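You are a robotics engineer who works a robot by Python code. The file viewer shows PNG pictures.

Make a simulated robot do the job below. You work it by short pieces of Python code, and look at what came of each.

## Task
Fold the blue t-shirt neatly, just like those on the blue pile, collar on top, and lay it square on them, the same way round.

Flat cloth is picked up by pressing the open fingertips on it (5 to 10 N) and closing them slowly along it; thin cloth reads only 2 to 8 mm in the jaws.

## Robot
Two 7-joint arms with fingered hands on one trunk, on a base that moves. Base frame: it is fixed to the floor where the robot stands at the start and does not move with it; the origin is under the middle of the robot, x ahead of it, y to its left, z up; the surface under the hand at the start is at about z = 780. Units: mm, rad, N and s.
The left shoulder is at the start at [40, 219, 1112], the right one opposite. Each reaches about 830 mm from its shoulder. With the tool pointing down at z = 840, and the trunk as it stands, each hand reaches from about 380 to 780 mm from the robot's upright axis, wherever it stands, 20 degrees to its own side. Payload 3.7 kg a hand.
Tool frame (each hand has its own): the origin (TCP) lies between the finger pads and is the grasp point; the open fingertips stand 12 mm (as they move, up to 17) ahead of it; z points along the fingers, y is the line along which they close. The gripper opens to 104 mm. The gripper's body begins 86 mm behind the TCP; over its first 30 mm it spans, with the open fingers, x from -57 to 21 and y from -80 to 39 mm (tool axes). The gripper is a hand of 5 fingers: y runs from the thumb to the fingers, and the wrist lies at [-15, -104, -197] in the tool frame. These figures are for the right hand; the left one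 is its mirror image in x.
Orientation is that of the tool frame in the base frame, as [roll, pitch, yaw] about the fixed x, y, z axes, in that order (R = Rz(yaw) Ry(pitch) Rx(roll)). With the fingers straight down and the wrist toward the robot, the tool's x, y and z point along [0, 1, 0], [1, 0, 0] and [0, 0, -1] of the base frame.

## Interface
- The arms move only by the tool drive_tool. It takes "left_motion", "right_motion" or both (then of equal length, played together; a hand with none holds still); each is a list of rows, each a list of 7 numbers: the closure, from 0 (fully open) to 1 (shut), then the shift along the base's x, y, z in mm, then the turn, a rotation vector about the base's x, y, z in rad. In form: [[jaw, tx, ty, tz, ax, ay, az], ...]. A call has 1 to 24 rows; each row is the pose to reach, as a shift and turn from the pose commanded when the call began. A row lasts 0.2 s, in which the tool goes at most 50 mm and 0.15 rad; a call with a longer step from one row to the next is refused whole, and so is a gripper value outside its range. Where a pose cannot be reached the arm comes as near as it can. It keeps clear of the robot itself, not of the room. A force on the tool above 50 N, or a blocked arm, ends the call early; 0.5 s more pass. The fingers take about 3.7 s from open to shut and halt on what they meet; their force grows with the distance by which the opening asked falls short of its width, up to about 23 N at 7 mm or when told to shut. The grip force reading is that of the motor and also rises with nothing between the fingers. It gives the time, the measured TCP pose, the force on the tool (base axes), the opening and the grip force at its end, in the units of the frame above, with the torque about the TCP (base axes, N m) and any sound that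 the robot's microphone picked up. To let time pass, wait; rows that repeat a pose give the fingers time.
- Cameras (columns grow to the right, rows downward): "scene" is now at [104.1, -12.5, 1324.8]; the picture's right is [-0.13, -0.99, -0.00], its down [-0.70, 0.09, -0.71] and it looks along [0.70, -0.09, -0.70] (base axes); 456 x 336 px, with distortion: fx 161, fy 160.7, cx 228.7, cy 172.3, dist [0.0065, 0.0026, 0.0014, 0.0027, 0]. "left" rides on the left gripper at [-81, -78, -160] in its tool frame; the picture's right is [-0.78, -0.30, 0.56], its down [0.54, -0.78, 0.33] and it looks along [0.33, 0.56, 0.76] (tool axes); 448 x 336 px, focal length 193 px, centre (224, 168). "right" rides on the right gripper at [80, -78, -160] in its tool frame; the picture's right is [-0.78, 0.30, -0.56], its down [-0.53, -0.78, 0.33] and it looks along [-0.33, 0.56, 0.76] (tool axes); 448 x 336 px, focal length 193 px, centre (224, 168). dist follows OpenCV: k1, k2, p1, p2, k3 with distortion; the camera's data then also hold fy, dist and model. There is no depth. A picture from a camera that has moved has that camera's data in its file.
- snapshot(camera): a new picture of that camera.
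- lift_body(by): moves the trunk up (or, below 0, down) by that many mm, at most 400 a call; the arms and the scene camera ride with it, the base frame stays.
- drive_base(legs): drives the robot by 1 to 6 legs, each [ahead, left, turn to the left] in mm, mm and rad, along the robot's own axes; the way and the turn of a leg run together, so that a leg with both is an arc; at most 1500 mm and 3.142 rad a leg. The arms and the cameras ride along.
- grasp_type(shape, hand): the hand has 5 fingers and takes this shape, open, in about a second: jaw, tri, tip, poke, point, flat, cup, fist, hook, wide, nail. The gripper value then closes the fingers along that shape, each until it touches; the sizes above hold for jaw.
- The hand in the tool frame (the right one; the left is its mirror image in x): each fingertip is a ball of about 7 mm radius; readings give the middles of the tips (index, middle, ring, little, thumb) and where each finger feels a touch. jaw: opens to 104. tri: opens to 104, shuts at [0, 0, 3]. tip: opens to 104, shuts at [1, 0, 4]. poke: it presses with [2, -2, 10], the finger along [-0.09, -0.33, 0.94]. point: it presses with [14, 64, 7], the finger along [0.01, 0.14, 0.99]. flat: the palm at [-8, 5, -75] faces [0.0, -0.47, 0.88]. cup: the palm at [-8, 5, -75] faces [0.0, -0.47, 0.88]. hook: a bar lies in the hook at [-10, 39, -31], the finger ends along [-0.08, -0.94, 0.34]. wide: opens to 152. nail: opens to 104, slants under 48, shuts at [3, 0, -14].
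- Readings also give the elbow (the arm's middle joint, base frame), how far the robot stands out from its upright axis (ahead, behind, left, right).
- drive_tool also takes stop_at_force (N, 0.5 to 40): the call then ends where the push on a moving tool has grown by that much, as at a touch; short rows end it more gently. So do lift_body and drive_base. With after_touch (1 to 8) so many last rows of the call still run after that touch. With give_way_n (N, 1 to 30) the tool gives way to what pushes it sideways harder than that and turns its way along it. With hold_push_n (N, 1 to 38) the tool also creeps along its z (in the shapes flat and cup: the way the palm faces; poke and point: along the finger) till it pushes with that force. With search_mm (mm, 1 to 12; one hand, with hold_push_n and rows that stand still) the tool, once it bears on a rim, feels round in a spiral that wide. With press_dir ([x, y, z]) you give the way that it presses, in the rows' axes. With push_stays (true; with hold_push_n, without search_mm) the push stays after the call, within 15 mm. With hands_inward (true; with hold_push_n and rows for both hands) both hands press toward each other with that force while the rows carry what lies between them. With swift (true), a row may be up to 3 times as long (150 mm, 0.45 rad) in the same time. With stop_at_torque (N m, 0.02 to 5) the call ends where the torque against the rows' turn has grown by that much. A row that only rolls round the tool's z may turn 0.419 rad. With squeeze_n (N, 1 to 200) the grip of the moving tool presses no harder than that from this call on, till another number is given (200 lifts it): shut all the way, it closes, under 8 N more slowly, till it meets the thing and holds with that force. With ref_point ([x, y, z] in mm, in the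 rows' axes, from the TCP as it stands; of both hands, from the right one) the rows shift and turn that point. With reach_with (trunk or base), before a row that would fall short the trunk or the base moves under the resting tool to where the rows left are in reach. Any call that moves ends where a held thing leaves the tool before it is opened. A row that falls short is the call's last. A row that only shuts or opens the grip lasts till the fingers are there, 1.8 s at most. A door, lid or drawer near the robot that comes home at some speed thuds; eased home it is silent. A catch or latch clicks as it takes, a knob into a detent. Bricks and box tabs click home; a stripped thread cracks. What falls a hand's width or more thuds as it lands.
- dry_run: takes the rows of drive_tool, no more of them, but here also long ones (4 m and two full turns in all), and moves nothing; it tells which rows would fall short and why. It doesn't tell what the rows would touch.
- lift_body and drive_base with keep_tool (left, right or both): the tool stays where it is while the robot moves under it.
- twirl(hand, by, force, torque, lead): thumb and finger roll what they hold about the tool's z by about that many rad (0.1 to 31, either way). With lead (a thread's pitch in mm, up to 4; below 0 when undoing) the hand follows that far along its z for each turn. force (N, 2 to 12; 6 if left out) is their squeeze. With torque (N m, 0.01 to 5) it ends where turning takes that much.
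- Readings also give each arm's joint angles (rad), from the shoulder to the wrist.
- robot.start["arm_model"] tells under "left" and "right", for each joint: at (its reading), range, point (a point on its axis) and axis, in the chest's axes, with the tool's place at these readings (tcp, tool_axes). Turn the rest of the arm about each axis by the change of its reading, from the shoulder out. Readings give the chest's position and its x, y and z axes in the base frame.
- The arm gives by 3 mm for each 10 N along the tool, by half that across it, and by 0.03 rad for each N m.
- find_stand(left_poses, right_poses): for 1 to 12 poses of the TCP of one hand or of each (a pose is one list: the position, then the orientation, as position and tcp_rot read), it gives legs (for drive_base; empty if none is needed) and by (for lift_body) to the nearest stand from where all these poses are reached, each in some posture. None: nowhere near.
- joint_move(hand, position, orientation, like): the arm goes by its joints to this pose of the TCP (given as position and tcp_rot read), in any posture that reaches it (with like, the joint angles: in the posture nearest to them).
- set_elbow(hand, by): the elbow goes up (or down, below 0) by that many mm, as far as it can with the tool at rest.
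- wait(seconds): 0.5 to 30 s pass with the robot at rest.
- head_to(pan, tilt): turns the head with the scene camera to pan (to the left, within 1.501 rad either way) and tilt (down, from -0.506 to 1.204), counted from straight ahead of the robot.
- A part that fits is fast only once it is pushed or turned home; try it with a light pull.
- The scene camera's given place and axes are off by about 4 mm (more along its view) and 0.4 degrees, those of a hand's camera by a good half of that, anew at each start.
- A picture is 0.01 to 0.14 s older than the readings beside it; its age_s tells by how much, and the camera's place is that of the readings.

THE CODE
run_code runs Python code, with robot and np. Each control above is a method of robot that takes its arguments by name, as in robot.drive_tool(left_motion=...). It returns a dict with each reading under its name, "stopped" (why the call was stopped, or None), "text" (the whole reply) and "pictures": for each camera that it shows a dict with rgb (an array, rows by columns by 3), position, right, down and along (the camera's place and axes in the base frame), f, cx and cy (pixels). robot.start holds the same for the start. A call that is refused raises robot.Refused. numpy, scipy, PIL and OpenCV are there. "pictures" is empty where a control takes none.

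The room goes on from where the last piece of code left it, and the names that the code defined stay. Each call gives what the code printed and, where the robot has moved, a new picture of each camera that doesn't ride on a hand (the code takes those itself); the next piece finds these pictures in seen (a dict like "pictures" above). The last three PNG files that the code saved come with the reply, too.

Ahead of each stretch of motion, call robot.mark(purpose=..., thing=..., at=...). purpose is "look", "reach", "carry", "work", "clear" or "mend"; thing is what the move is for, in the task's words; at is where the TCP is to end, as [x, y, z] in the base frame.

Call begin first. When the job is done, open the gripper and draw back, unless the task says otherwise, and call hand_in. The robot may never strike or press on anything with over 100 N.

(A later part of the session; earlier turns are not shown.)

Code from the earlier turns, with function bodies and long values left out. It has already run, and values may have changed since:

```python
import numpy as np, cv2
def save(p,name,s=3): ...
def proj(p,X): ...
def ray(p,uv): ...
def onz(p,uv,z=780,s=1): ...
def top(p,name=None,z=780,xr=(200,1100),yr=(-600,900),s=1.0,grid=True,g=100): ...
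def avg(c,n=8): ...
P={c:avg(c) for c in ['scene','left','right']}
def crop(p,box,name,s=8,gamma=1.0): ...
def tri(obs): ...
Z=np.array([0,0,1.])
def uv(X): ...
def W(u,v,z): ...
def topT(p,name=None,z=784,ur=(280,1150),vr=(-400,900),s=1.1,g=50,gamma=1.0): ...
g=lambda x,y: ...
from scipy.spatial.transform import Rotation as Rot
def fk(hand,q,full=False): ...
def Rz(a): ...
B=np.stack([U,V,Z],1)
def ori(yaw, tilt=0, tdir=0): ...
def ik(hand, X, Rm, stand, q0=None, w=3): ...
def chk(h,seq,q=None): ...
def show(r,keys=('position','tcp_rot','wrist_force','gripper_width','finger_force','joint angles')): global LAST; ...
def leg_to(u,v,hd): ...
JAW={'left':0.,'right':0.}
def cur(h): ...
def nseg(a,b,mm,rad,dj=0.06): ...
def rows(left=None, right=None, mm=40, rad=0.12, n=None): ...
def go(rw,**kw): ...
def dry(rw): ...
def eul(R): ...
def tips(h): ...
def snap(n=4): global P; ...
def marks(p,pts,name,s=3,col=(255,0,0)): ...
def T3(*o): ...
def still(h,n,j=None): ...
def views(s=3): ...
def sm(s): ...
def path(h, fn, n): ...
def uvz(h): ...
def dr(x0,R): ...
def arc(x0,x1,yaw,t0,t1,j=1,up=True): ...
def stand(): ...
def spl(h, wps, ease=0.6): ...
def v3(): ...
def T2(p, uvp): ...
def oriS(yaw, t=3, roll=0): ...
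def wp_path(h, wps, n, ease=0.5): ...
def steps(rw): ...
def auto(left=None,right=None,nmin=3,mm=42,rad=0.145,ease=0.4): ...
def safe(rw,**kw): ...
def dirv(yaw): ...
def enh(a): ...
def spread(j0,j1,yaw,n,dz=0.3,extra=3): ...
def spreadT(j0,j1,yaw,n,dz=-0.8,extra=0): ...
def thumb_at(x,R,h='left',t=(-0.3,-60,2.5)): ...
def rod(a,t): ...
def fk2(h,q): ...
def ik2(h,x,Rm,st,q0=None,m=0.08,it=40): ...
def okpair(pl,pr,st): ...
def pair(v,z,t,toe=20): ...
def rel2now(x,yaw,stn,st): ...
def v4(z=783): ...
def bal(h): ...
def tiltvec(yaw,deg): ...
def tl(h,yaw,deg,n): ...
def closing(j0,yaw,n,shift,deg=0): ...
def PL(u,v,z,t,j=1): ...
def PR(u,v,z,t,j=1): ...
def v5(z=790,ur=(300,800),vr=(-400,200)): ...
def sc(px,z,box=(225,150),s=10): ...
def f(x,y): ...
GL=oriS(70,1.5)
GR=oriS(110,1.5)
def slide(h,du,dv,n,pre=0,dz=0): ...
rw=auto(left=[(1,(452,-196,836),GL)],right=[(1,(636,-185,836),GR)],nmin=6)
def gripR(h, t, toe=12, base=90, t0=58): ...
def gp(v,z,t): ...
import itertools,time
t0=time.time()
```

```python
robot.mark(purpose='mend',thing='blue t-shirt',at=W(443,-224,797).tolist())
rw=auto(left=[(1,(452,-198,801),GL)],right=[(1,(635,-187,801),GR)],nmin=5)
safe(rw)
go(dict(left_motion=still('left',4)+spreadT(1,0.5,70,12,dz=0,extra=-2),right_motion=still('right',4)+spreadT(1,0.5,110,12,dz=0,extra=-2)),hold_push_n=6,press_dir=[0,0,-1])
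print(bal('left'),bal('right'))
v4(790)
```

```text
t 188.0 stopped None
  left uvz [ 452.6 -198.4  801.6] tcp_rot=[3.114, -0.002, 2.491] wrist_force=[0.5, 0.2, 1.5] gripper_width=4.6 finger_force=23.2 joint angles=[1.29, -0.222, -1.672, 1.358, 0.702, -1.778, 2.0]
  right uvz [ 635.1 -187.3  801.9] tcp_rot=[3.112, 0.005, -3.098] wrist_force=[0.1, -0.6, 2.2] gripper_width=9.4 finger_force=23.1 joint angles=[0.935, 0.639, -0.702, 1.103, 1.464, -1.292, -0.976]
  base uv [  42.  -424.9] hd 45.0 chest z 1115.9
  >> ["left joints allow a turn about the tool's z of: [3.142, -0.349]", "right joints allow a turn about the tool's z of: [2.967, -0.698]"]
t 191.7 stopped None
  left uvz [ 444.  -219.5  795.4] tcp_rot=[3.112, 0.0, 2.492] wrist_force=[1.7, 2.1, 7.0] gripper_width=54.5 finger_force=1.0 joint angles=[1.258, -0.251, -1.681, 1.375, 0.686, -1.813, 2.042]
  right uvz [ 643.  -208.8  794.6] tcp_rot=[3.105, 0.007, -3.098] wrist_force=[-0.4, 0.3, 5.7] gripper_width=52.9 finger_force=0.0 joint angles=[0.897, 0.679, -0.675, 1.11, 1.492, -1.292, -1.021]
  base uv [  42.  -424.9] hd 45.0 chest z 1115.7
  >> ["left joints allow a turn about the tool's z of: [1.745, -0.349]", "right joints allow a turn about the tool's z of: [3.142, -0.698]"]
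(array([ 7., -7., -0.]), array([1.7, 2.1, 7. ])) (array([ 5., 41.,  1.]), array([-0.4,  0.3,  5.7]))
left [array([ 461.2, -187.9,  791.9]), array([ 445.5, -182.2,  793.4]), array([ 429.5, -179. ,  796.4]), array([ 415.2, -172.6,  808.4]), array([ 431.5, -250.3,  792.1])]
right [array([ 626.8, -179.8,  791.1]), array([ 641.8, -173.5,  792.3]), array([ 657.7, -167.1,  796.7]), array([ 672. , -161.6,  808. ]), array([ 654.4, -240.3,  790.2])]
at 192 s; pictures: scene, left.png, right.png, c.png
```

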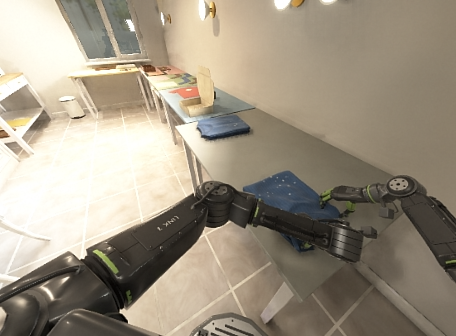

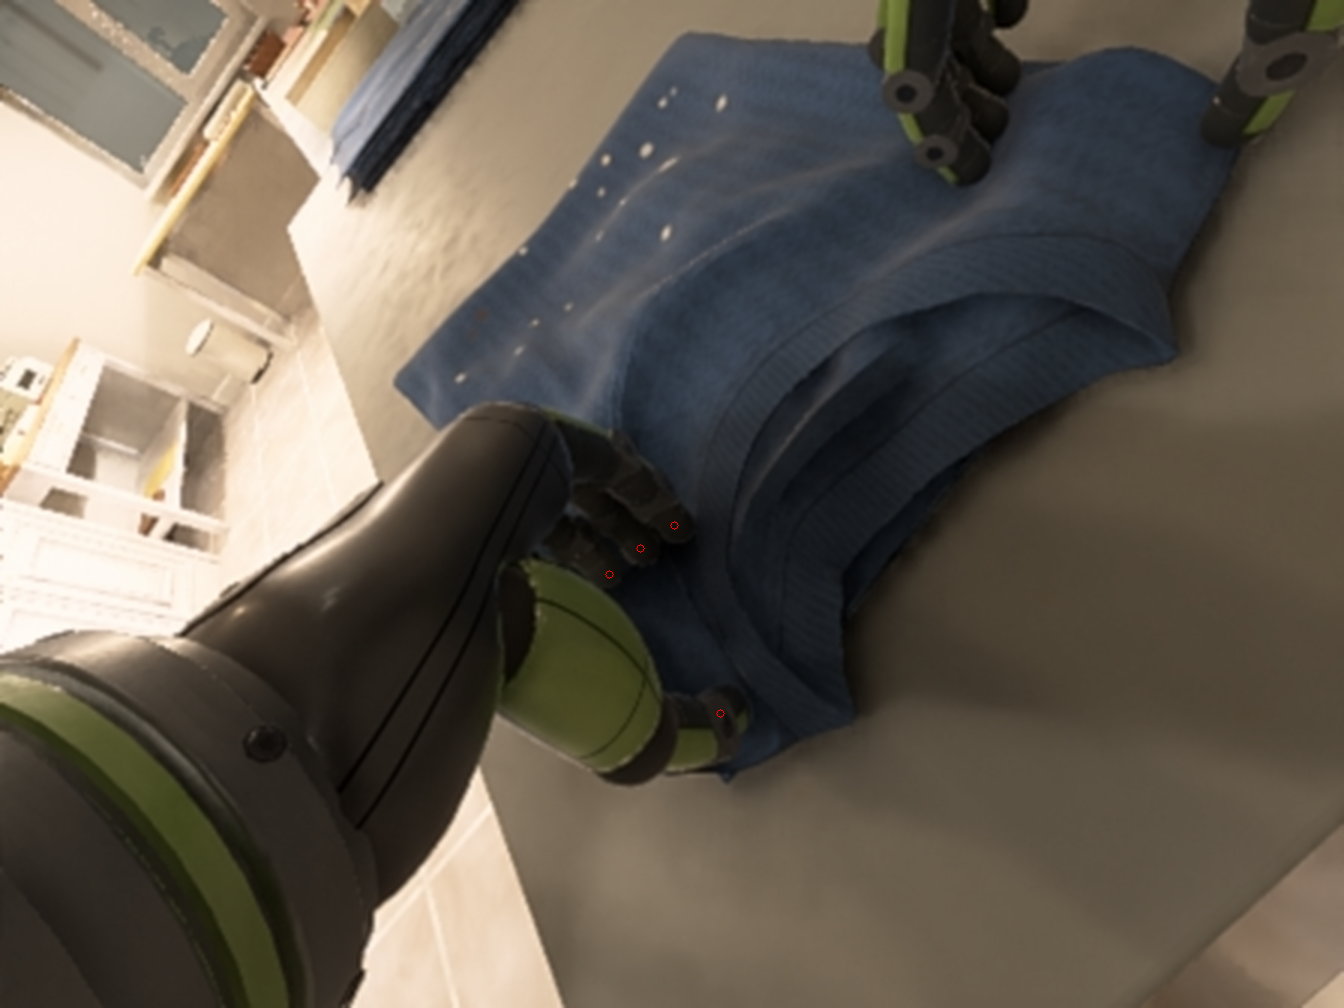

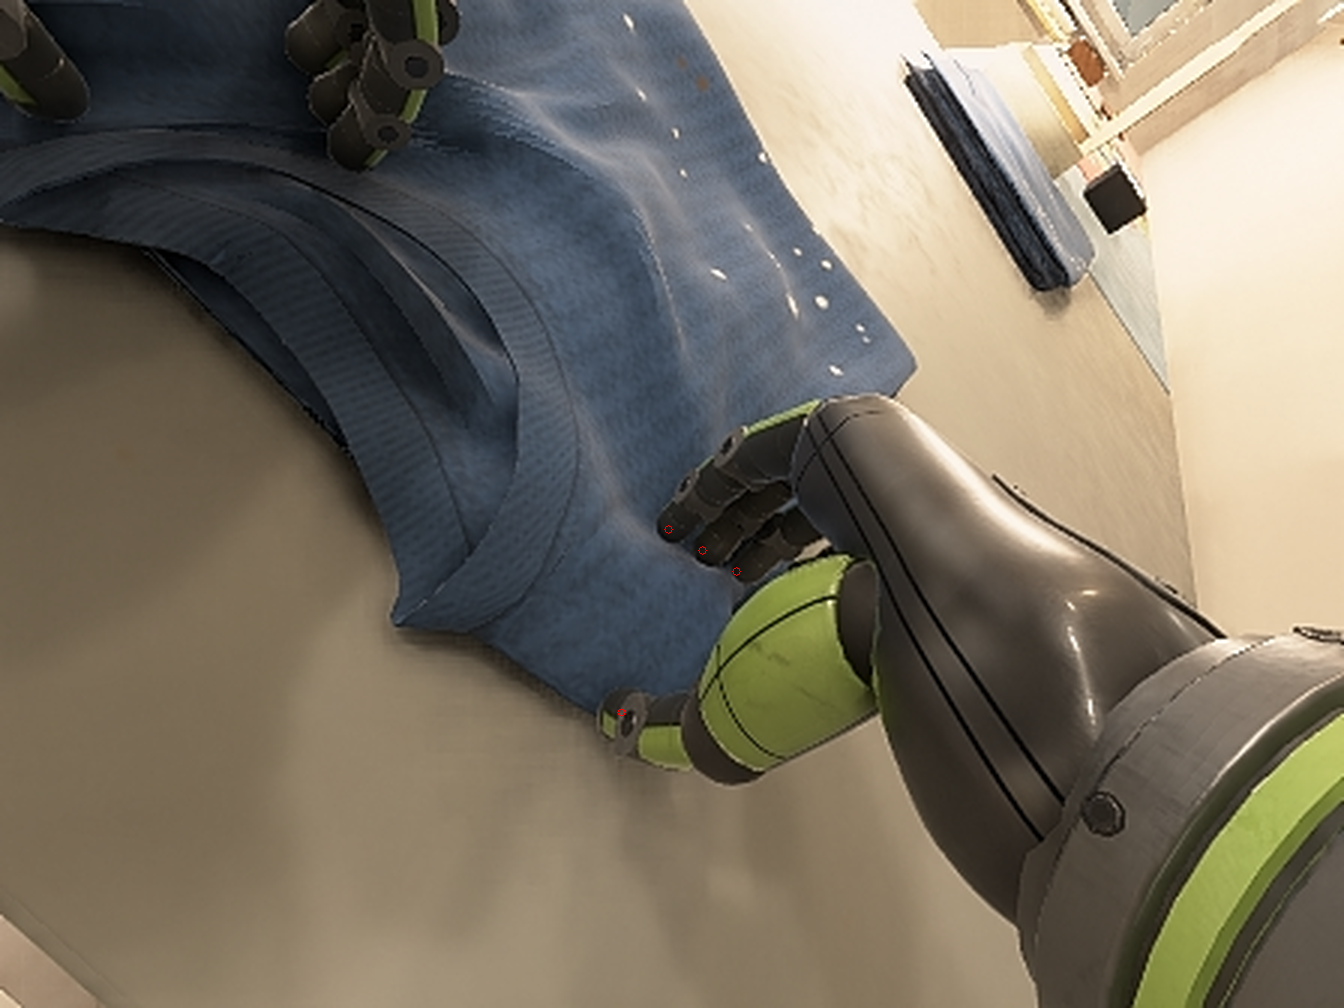

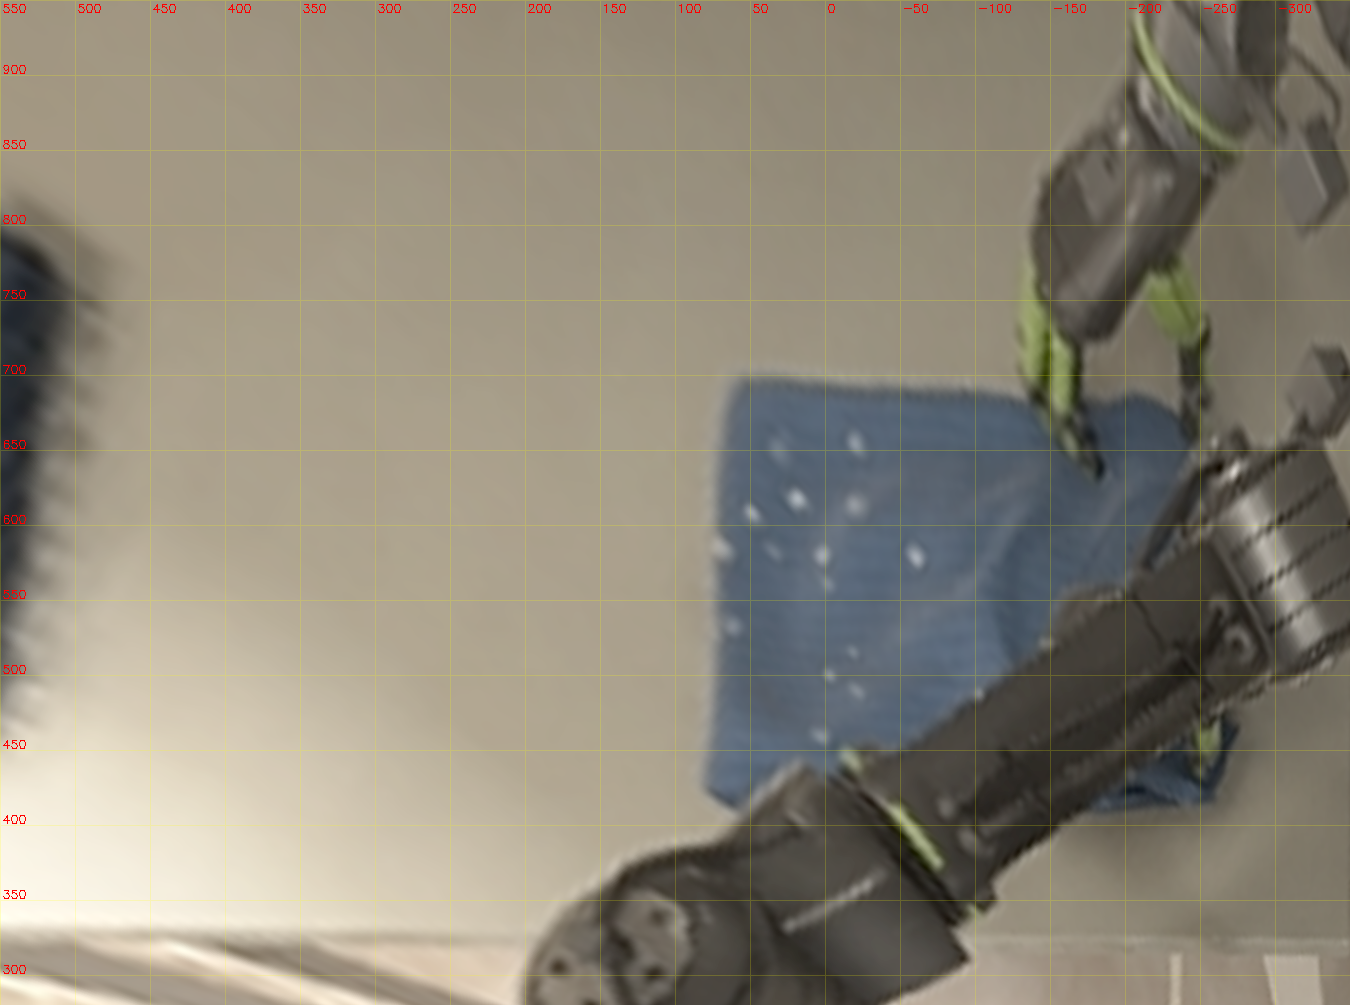

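```python
robot.mark(purpose='carry',thing='blue t-shirt',at=W(444,-367,795).tolist())
go(dict(left_motion=still('left',2),right_motion=still('right',2)),hold_push_n=7,press_dir=[0,0,-1],push_stays=True)
r=robot.drive_base(legs=[leg_to(42,-485,45)]);show(r);print(r['text'][-300:])
v5()
```

```text
t 192.6 stopped None
  left uvz [ 444.5 -220.5  795.8] tcp_rot=[3.112, 0.0, 2.492] wrist_force=[1.9, 1.9, 6.6] gripper_width=43.7 finger_force=2.0 joint angles=[1.258, -0.255, -1.681, 1.372, 0.684, -1.813, 2.042]
  right uvz [ 642.6 -208.6  794.5] tcp_rot=[3.101, 0.009, -3.099] wrist_force=[-0.5, 0.1, 6.9] gripper_width=51.8 finger_force=0.1 joint angles=[0.895, 0.679, -0.674, 1.11, 1.494, -1.29, -1.023]
  base uv [  42.  -424.9] hd 45.0 chest z 1115.7
  >> ["left joints allow a turn about the tool's z of: [1.745, -0.349]", "right joints allow a turn about the tool's z of: [3.142, -0.698]"]
t 194.2 stopped None
  left uvz [ 444.9 -281.6  796.2] tcp_rot=[3.117, -0.002, 2.489] wrist_force=[0.4, 0.6, 6.8] gripper_width=39.1 finger_force=0.3 joint angles=[1.258, -0.255, -1.677, 1.37, 0.688, -1.815, 2.039]
  right uvz [ 643.2 -270.   794. ] tcp_rot=[3.103, 0.007, -3.1] wrist_force=[-1.2, -1.2, 6.7] gripper_width=52.0 finger_force=0.0 joint angles=[0.894, 0.679, -0.675, 1.108, 1.494, -1.292, -1.025]
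  base uv [  44.8 -482.2] hd 45.1 chest z 1115.8
 969.0]
trunk travel left (down, up): [-353.0, 118.0]
robot x, y, heading: [-99.8, -473.9, 0.487]
stands out: [640.0, 370.0, 280.0, 490.0]
chest position: [-101.0, -476.2, 1115.8]
chest axes: [[0.8849, 0.4658, -0.0007], [-0.4658, 0.8849, 0.0014], [0.0013, -0.0009, 1.0]]
head pan, tilt: [0.25, 0.719]
at 194 s; pictures: scene, c.png, left.png, right.png
```

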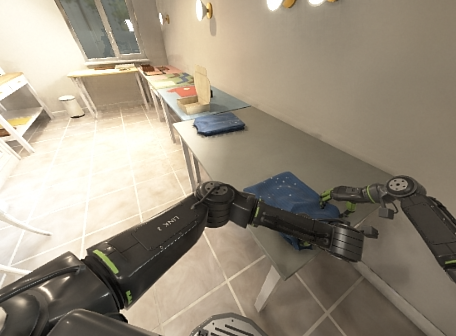

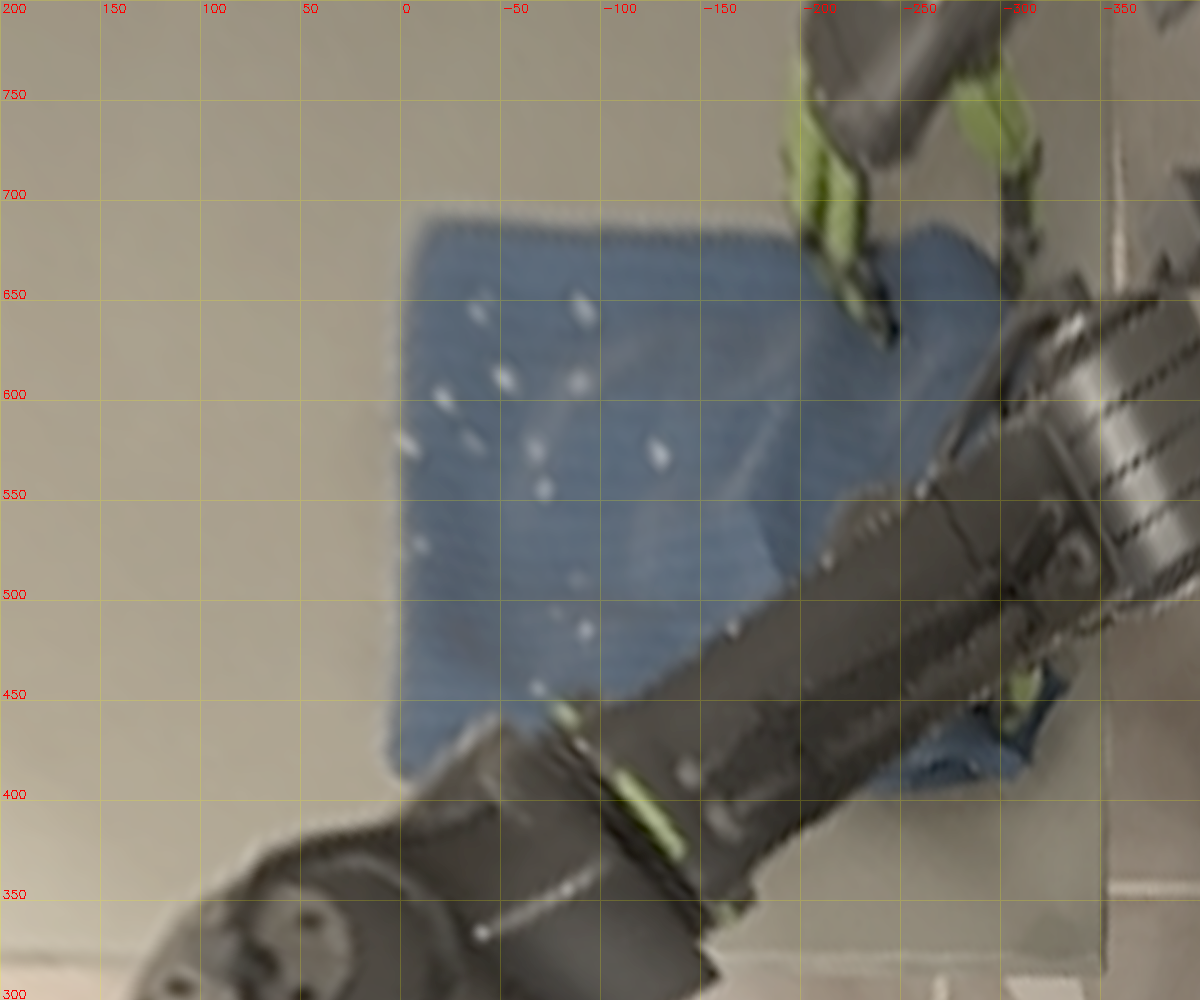

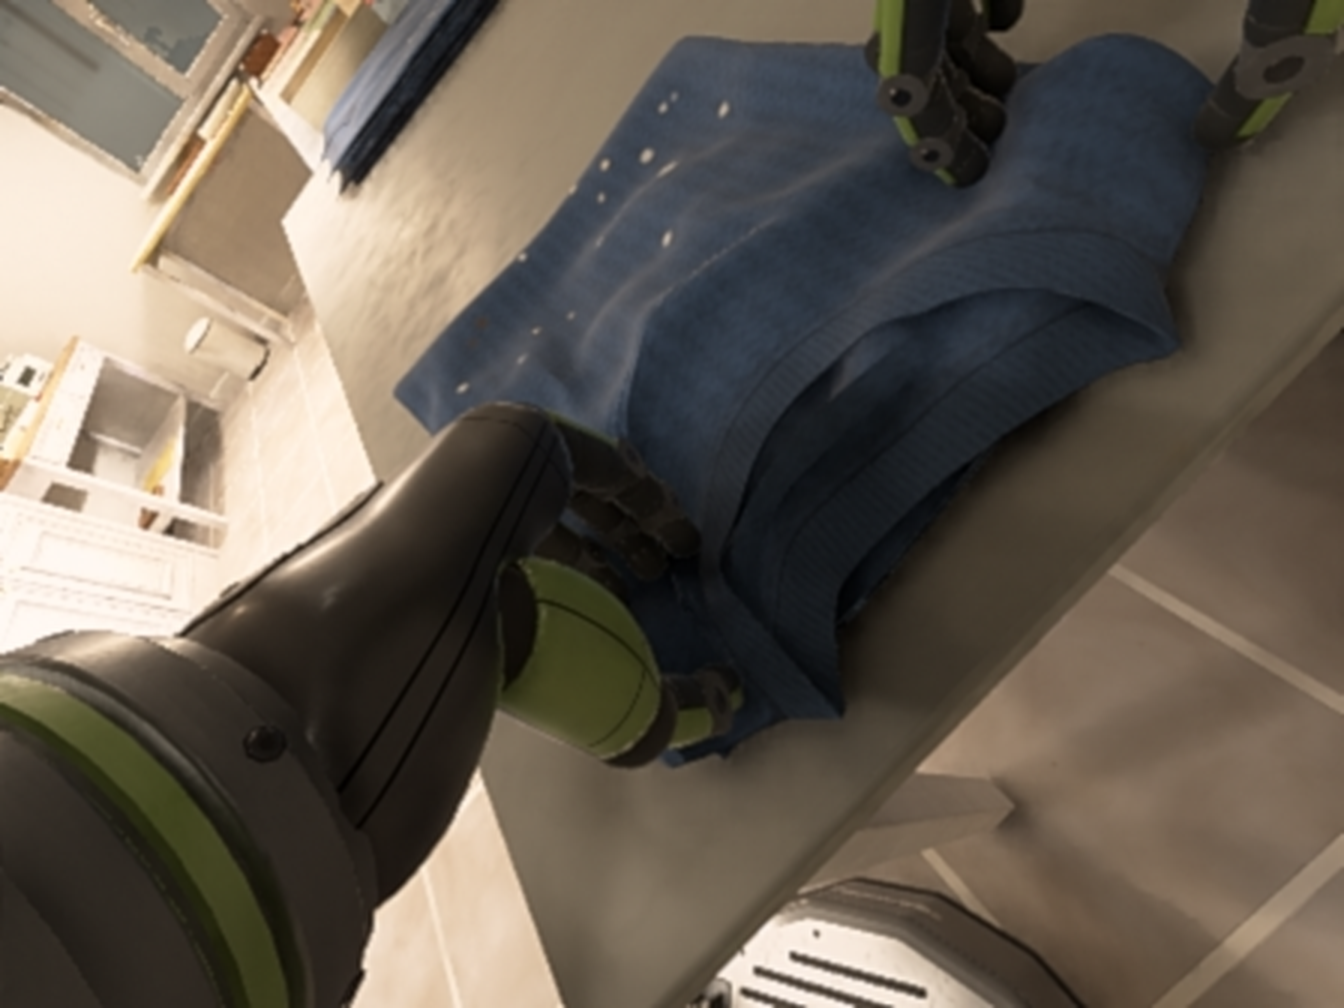

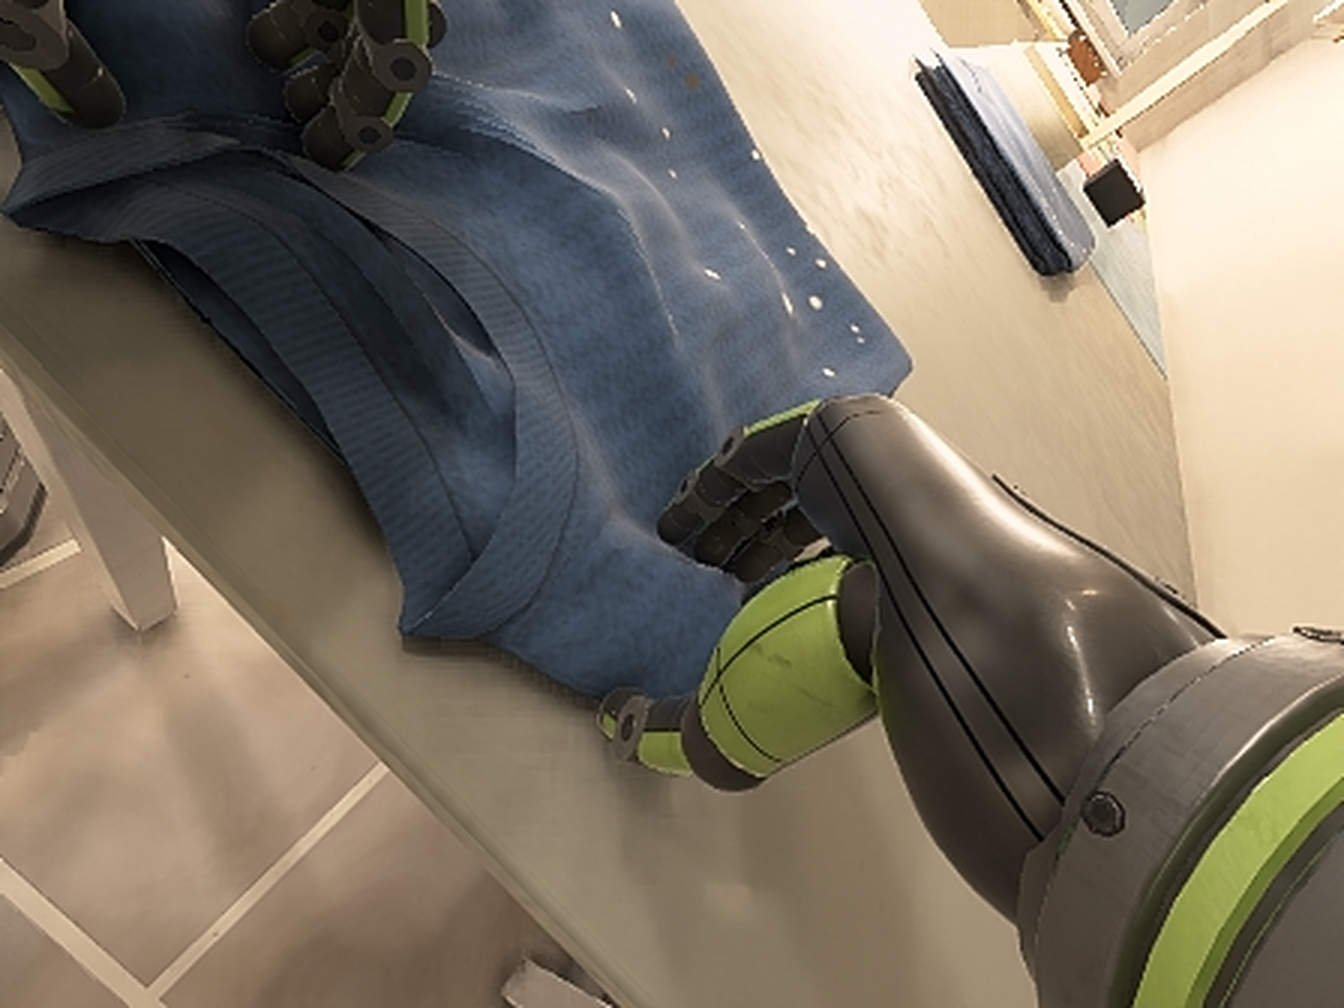

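```python
r=robot.drive_base(legs=[leg_to(44,-566,45)]);show(r)
print([uv(t) for t in tips('left')]);print([uv(t) for t in tips('right')])
v5(790,(300,800),(-500,100))
```

```text
t 195.8 stopped None
  left uvz [ 442.4 -364.2  796.2] tcp_rot=[3.119, -0.003, 2.487] wrist_force=[-0.5, -0.6, 2.4] gripper_width=54.1 finger_force=0.1 joint angles=[1.26, -0.253, -1.674, 1.374, 0.689, -1.817, 2.039]
  right uvz [ 640.3 -351.9  795.1] tcp_rot=[3.098, 0.007, -3.102] wrist_force=[0.5, -0.4, 2.6] gripper_width=52.0 finger_force=0.1 joint angles=[0.895, 0.679, -0.672, 1.114, 1.496, -1.292, -1.021]
  base uv [  34.7 -562.7] hd 44.9 chest z 1115.5
[array([ 461.2, -332.2,  793. ]), array([ 444.2, -326.2,  793.6]), array([ 427.9, -322.3,  797.3]), array([ 415. , -317. ,  809.2]), array([ 430.8, -395.7,  791.8])]
[array([ 624.2, -322.8,  791.8]), array([ 639.5, -316.7,  792.2]), array([ 655.1, -310.2,  797.4]), array([ 669.5, -304.9,  808.7]), array([ 651.2, -384.3,  791.5])]
at 196 s; pictures: scene, c.png, left.png, right.png
```

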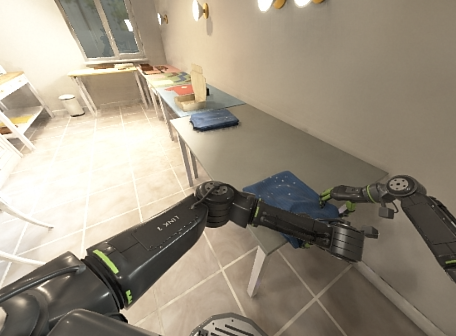

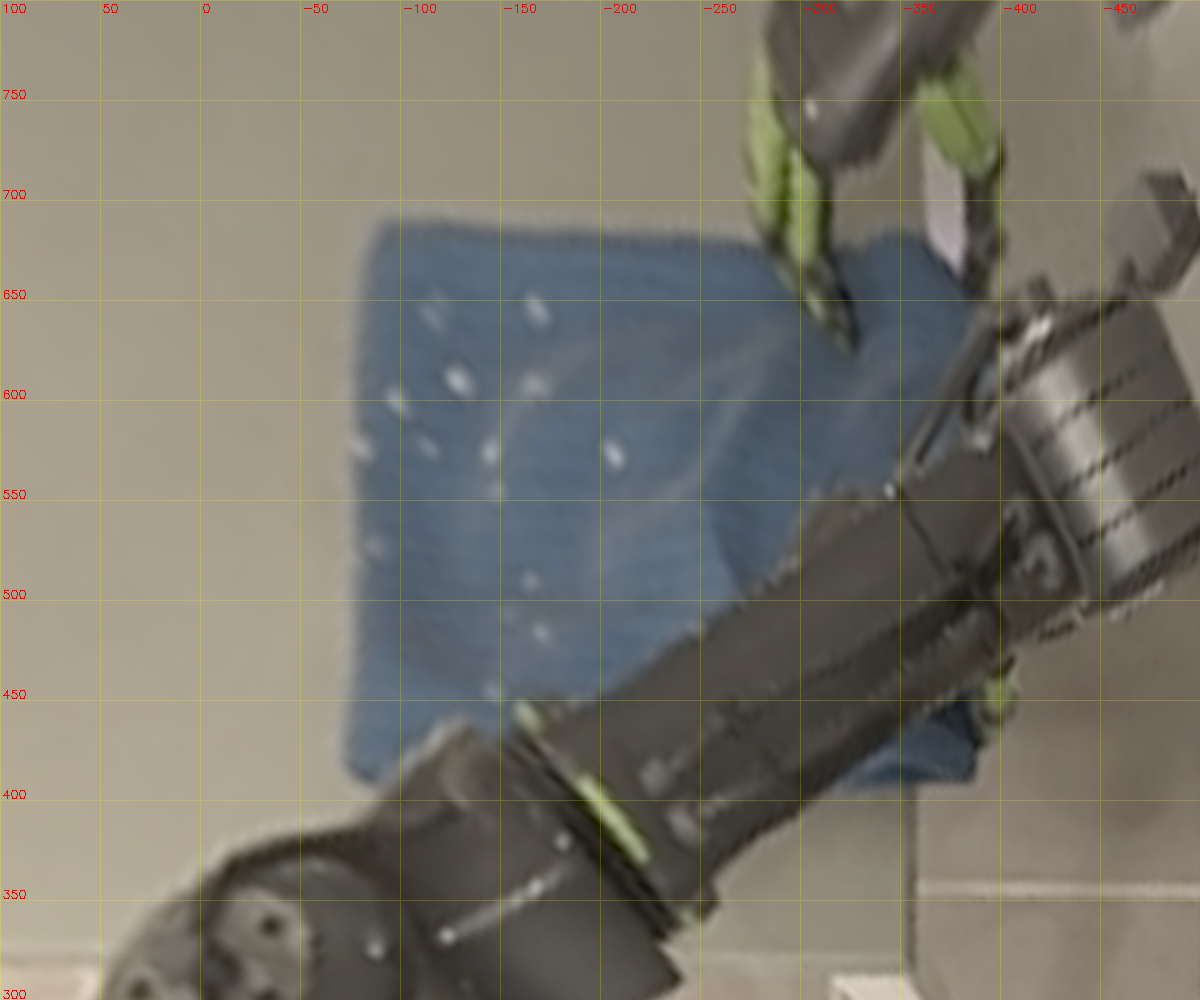

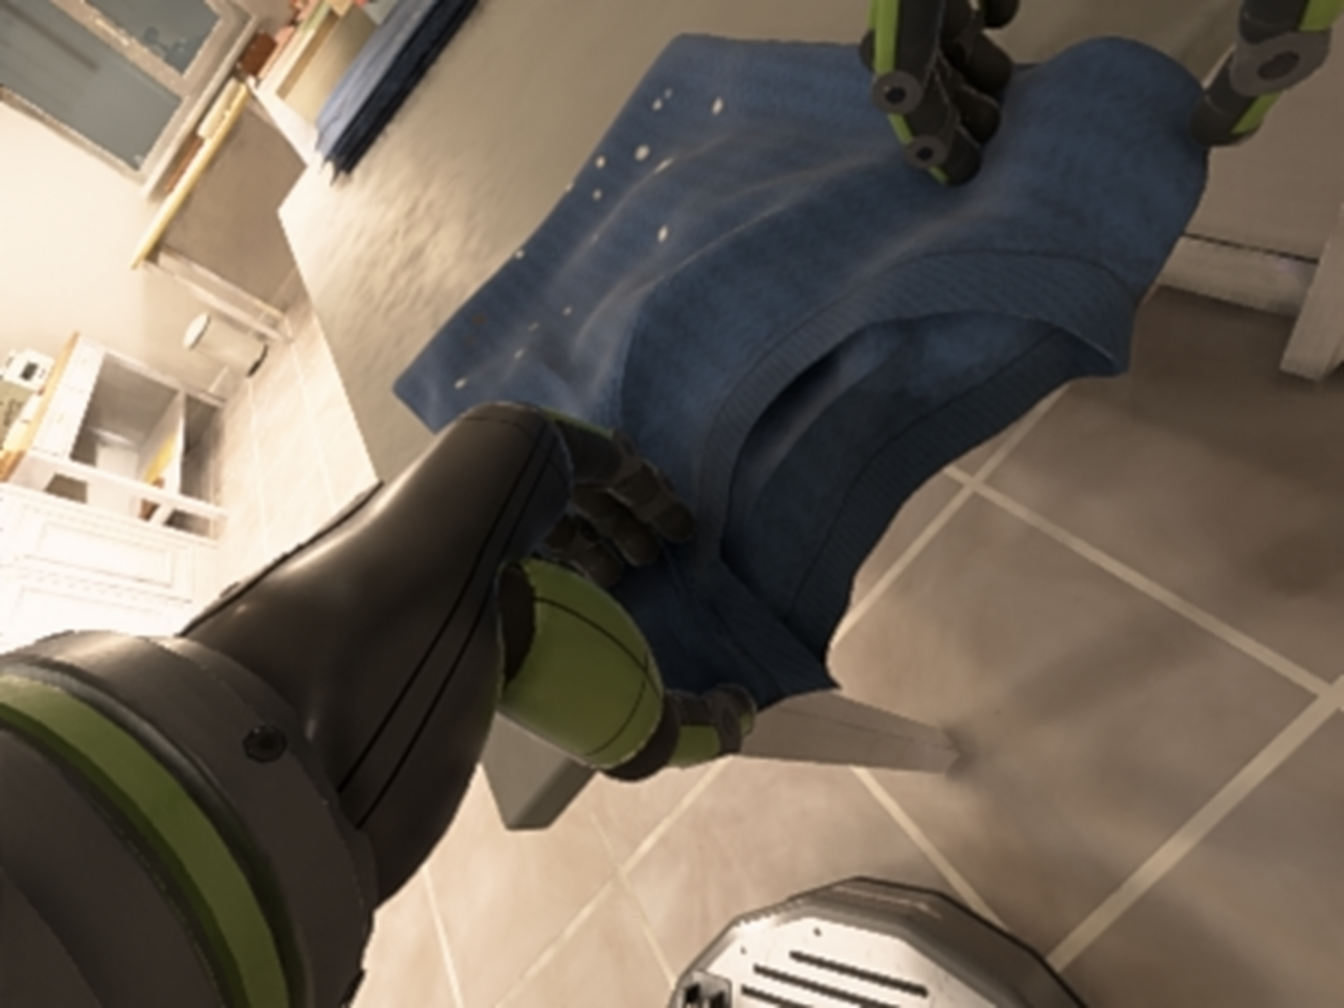

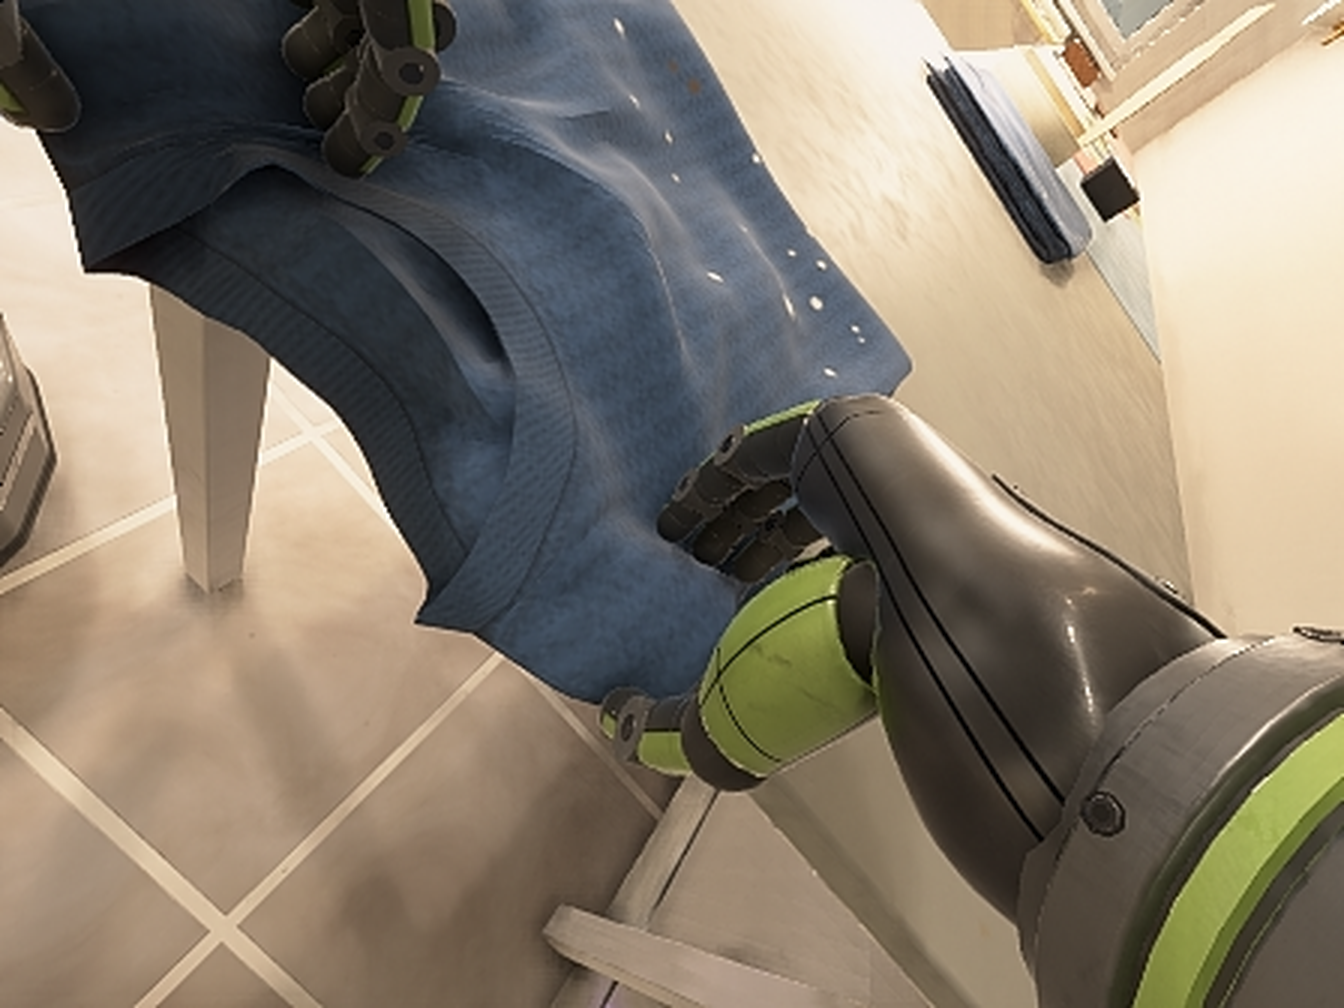

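```python
def slidej(h,du,dv,n,j1,yaw,pre=0):
    j0=JAW[h]; d=B@np.array([du,dv,0.])-B@dirv(yaw)*(j0-j1)*52
    return still(h,pre)+[[float(j0+(j1-j0)*(i+1)/n),*map(float,d*(i+1)/n),0,0,0] for i in range(n)]
rw=dict(left_motion=slidej('left',0,-8,6,0.4,70,1),right_motion=slidej('right',2,-20,6,0.35,110,1))
print(robot.dry_run(**rw)['text'][:100])
go(rw,hold_push_n=5,press_dir=[0,0,-1])
v5(790,(300,800),(-500,100))
```

```text
every row is in reach
left fingertips at the last pose, as now bent (base frame): [[334.0, -468.0, 7
t 198.9 stopped None
  left uvz [ 441.1 -376.5  795.1] tcp_rot=[3.111, -0.003, 2.491] wrist_force=[0.4, 1.9, 5.5] gripper_width=63.7 finger_force=0.0 joint angles=[1.246, -0.283, -1.681, 1.363, 0.681, -1.836, 2.054]
  right uvz [ 645.2 -378.4  793.8] tcp_rot=[3.089, 0.008, -3.102] wrist_force=[0.1, 1.4, 3.9] gripper_width=69.2 finger_force=0.0 joint angles=[0.845, 0.74, -0.639, 1.157, 1.531, -1.297, -1.051]
  base uv [  34.7 -562.7] hd 44.9 chest z 1115.8
  >> ["left joints allow a turn about the tool's z of: [1.745, -0.349]", "right joints allow a turn about the tool's z of: [2.618, -0.873]"]
at 199 s; pictures: scene, c.png, left.png, right.png
```

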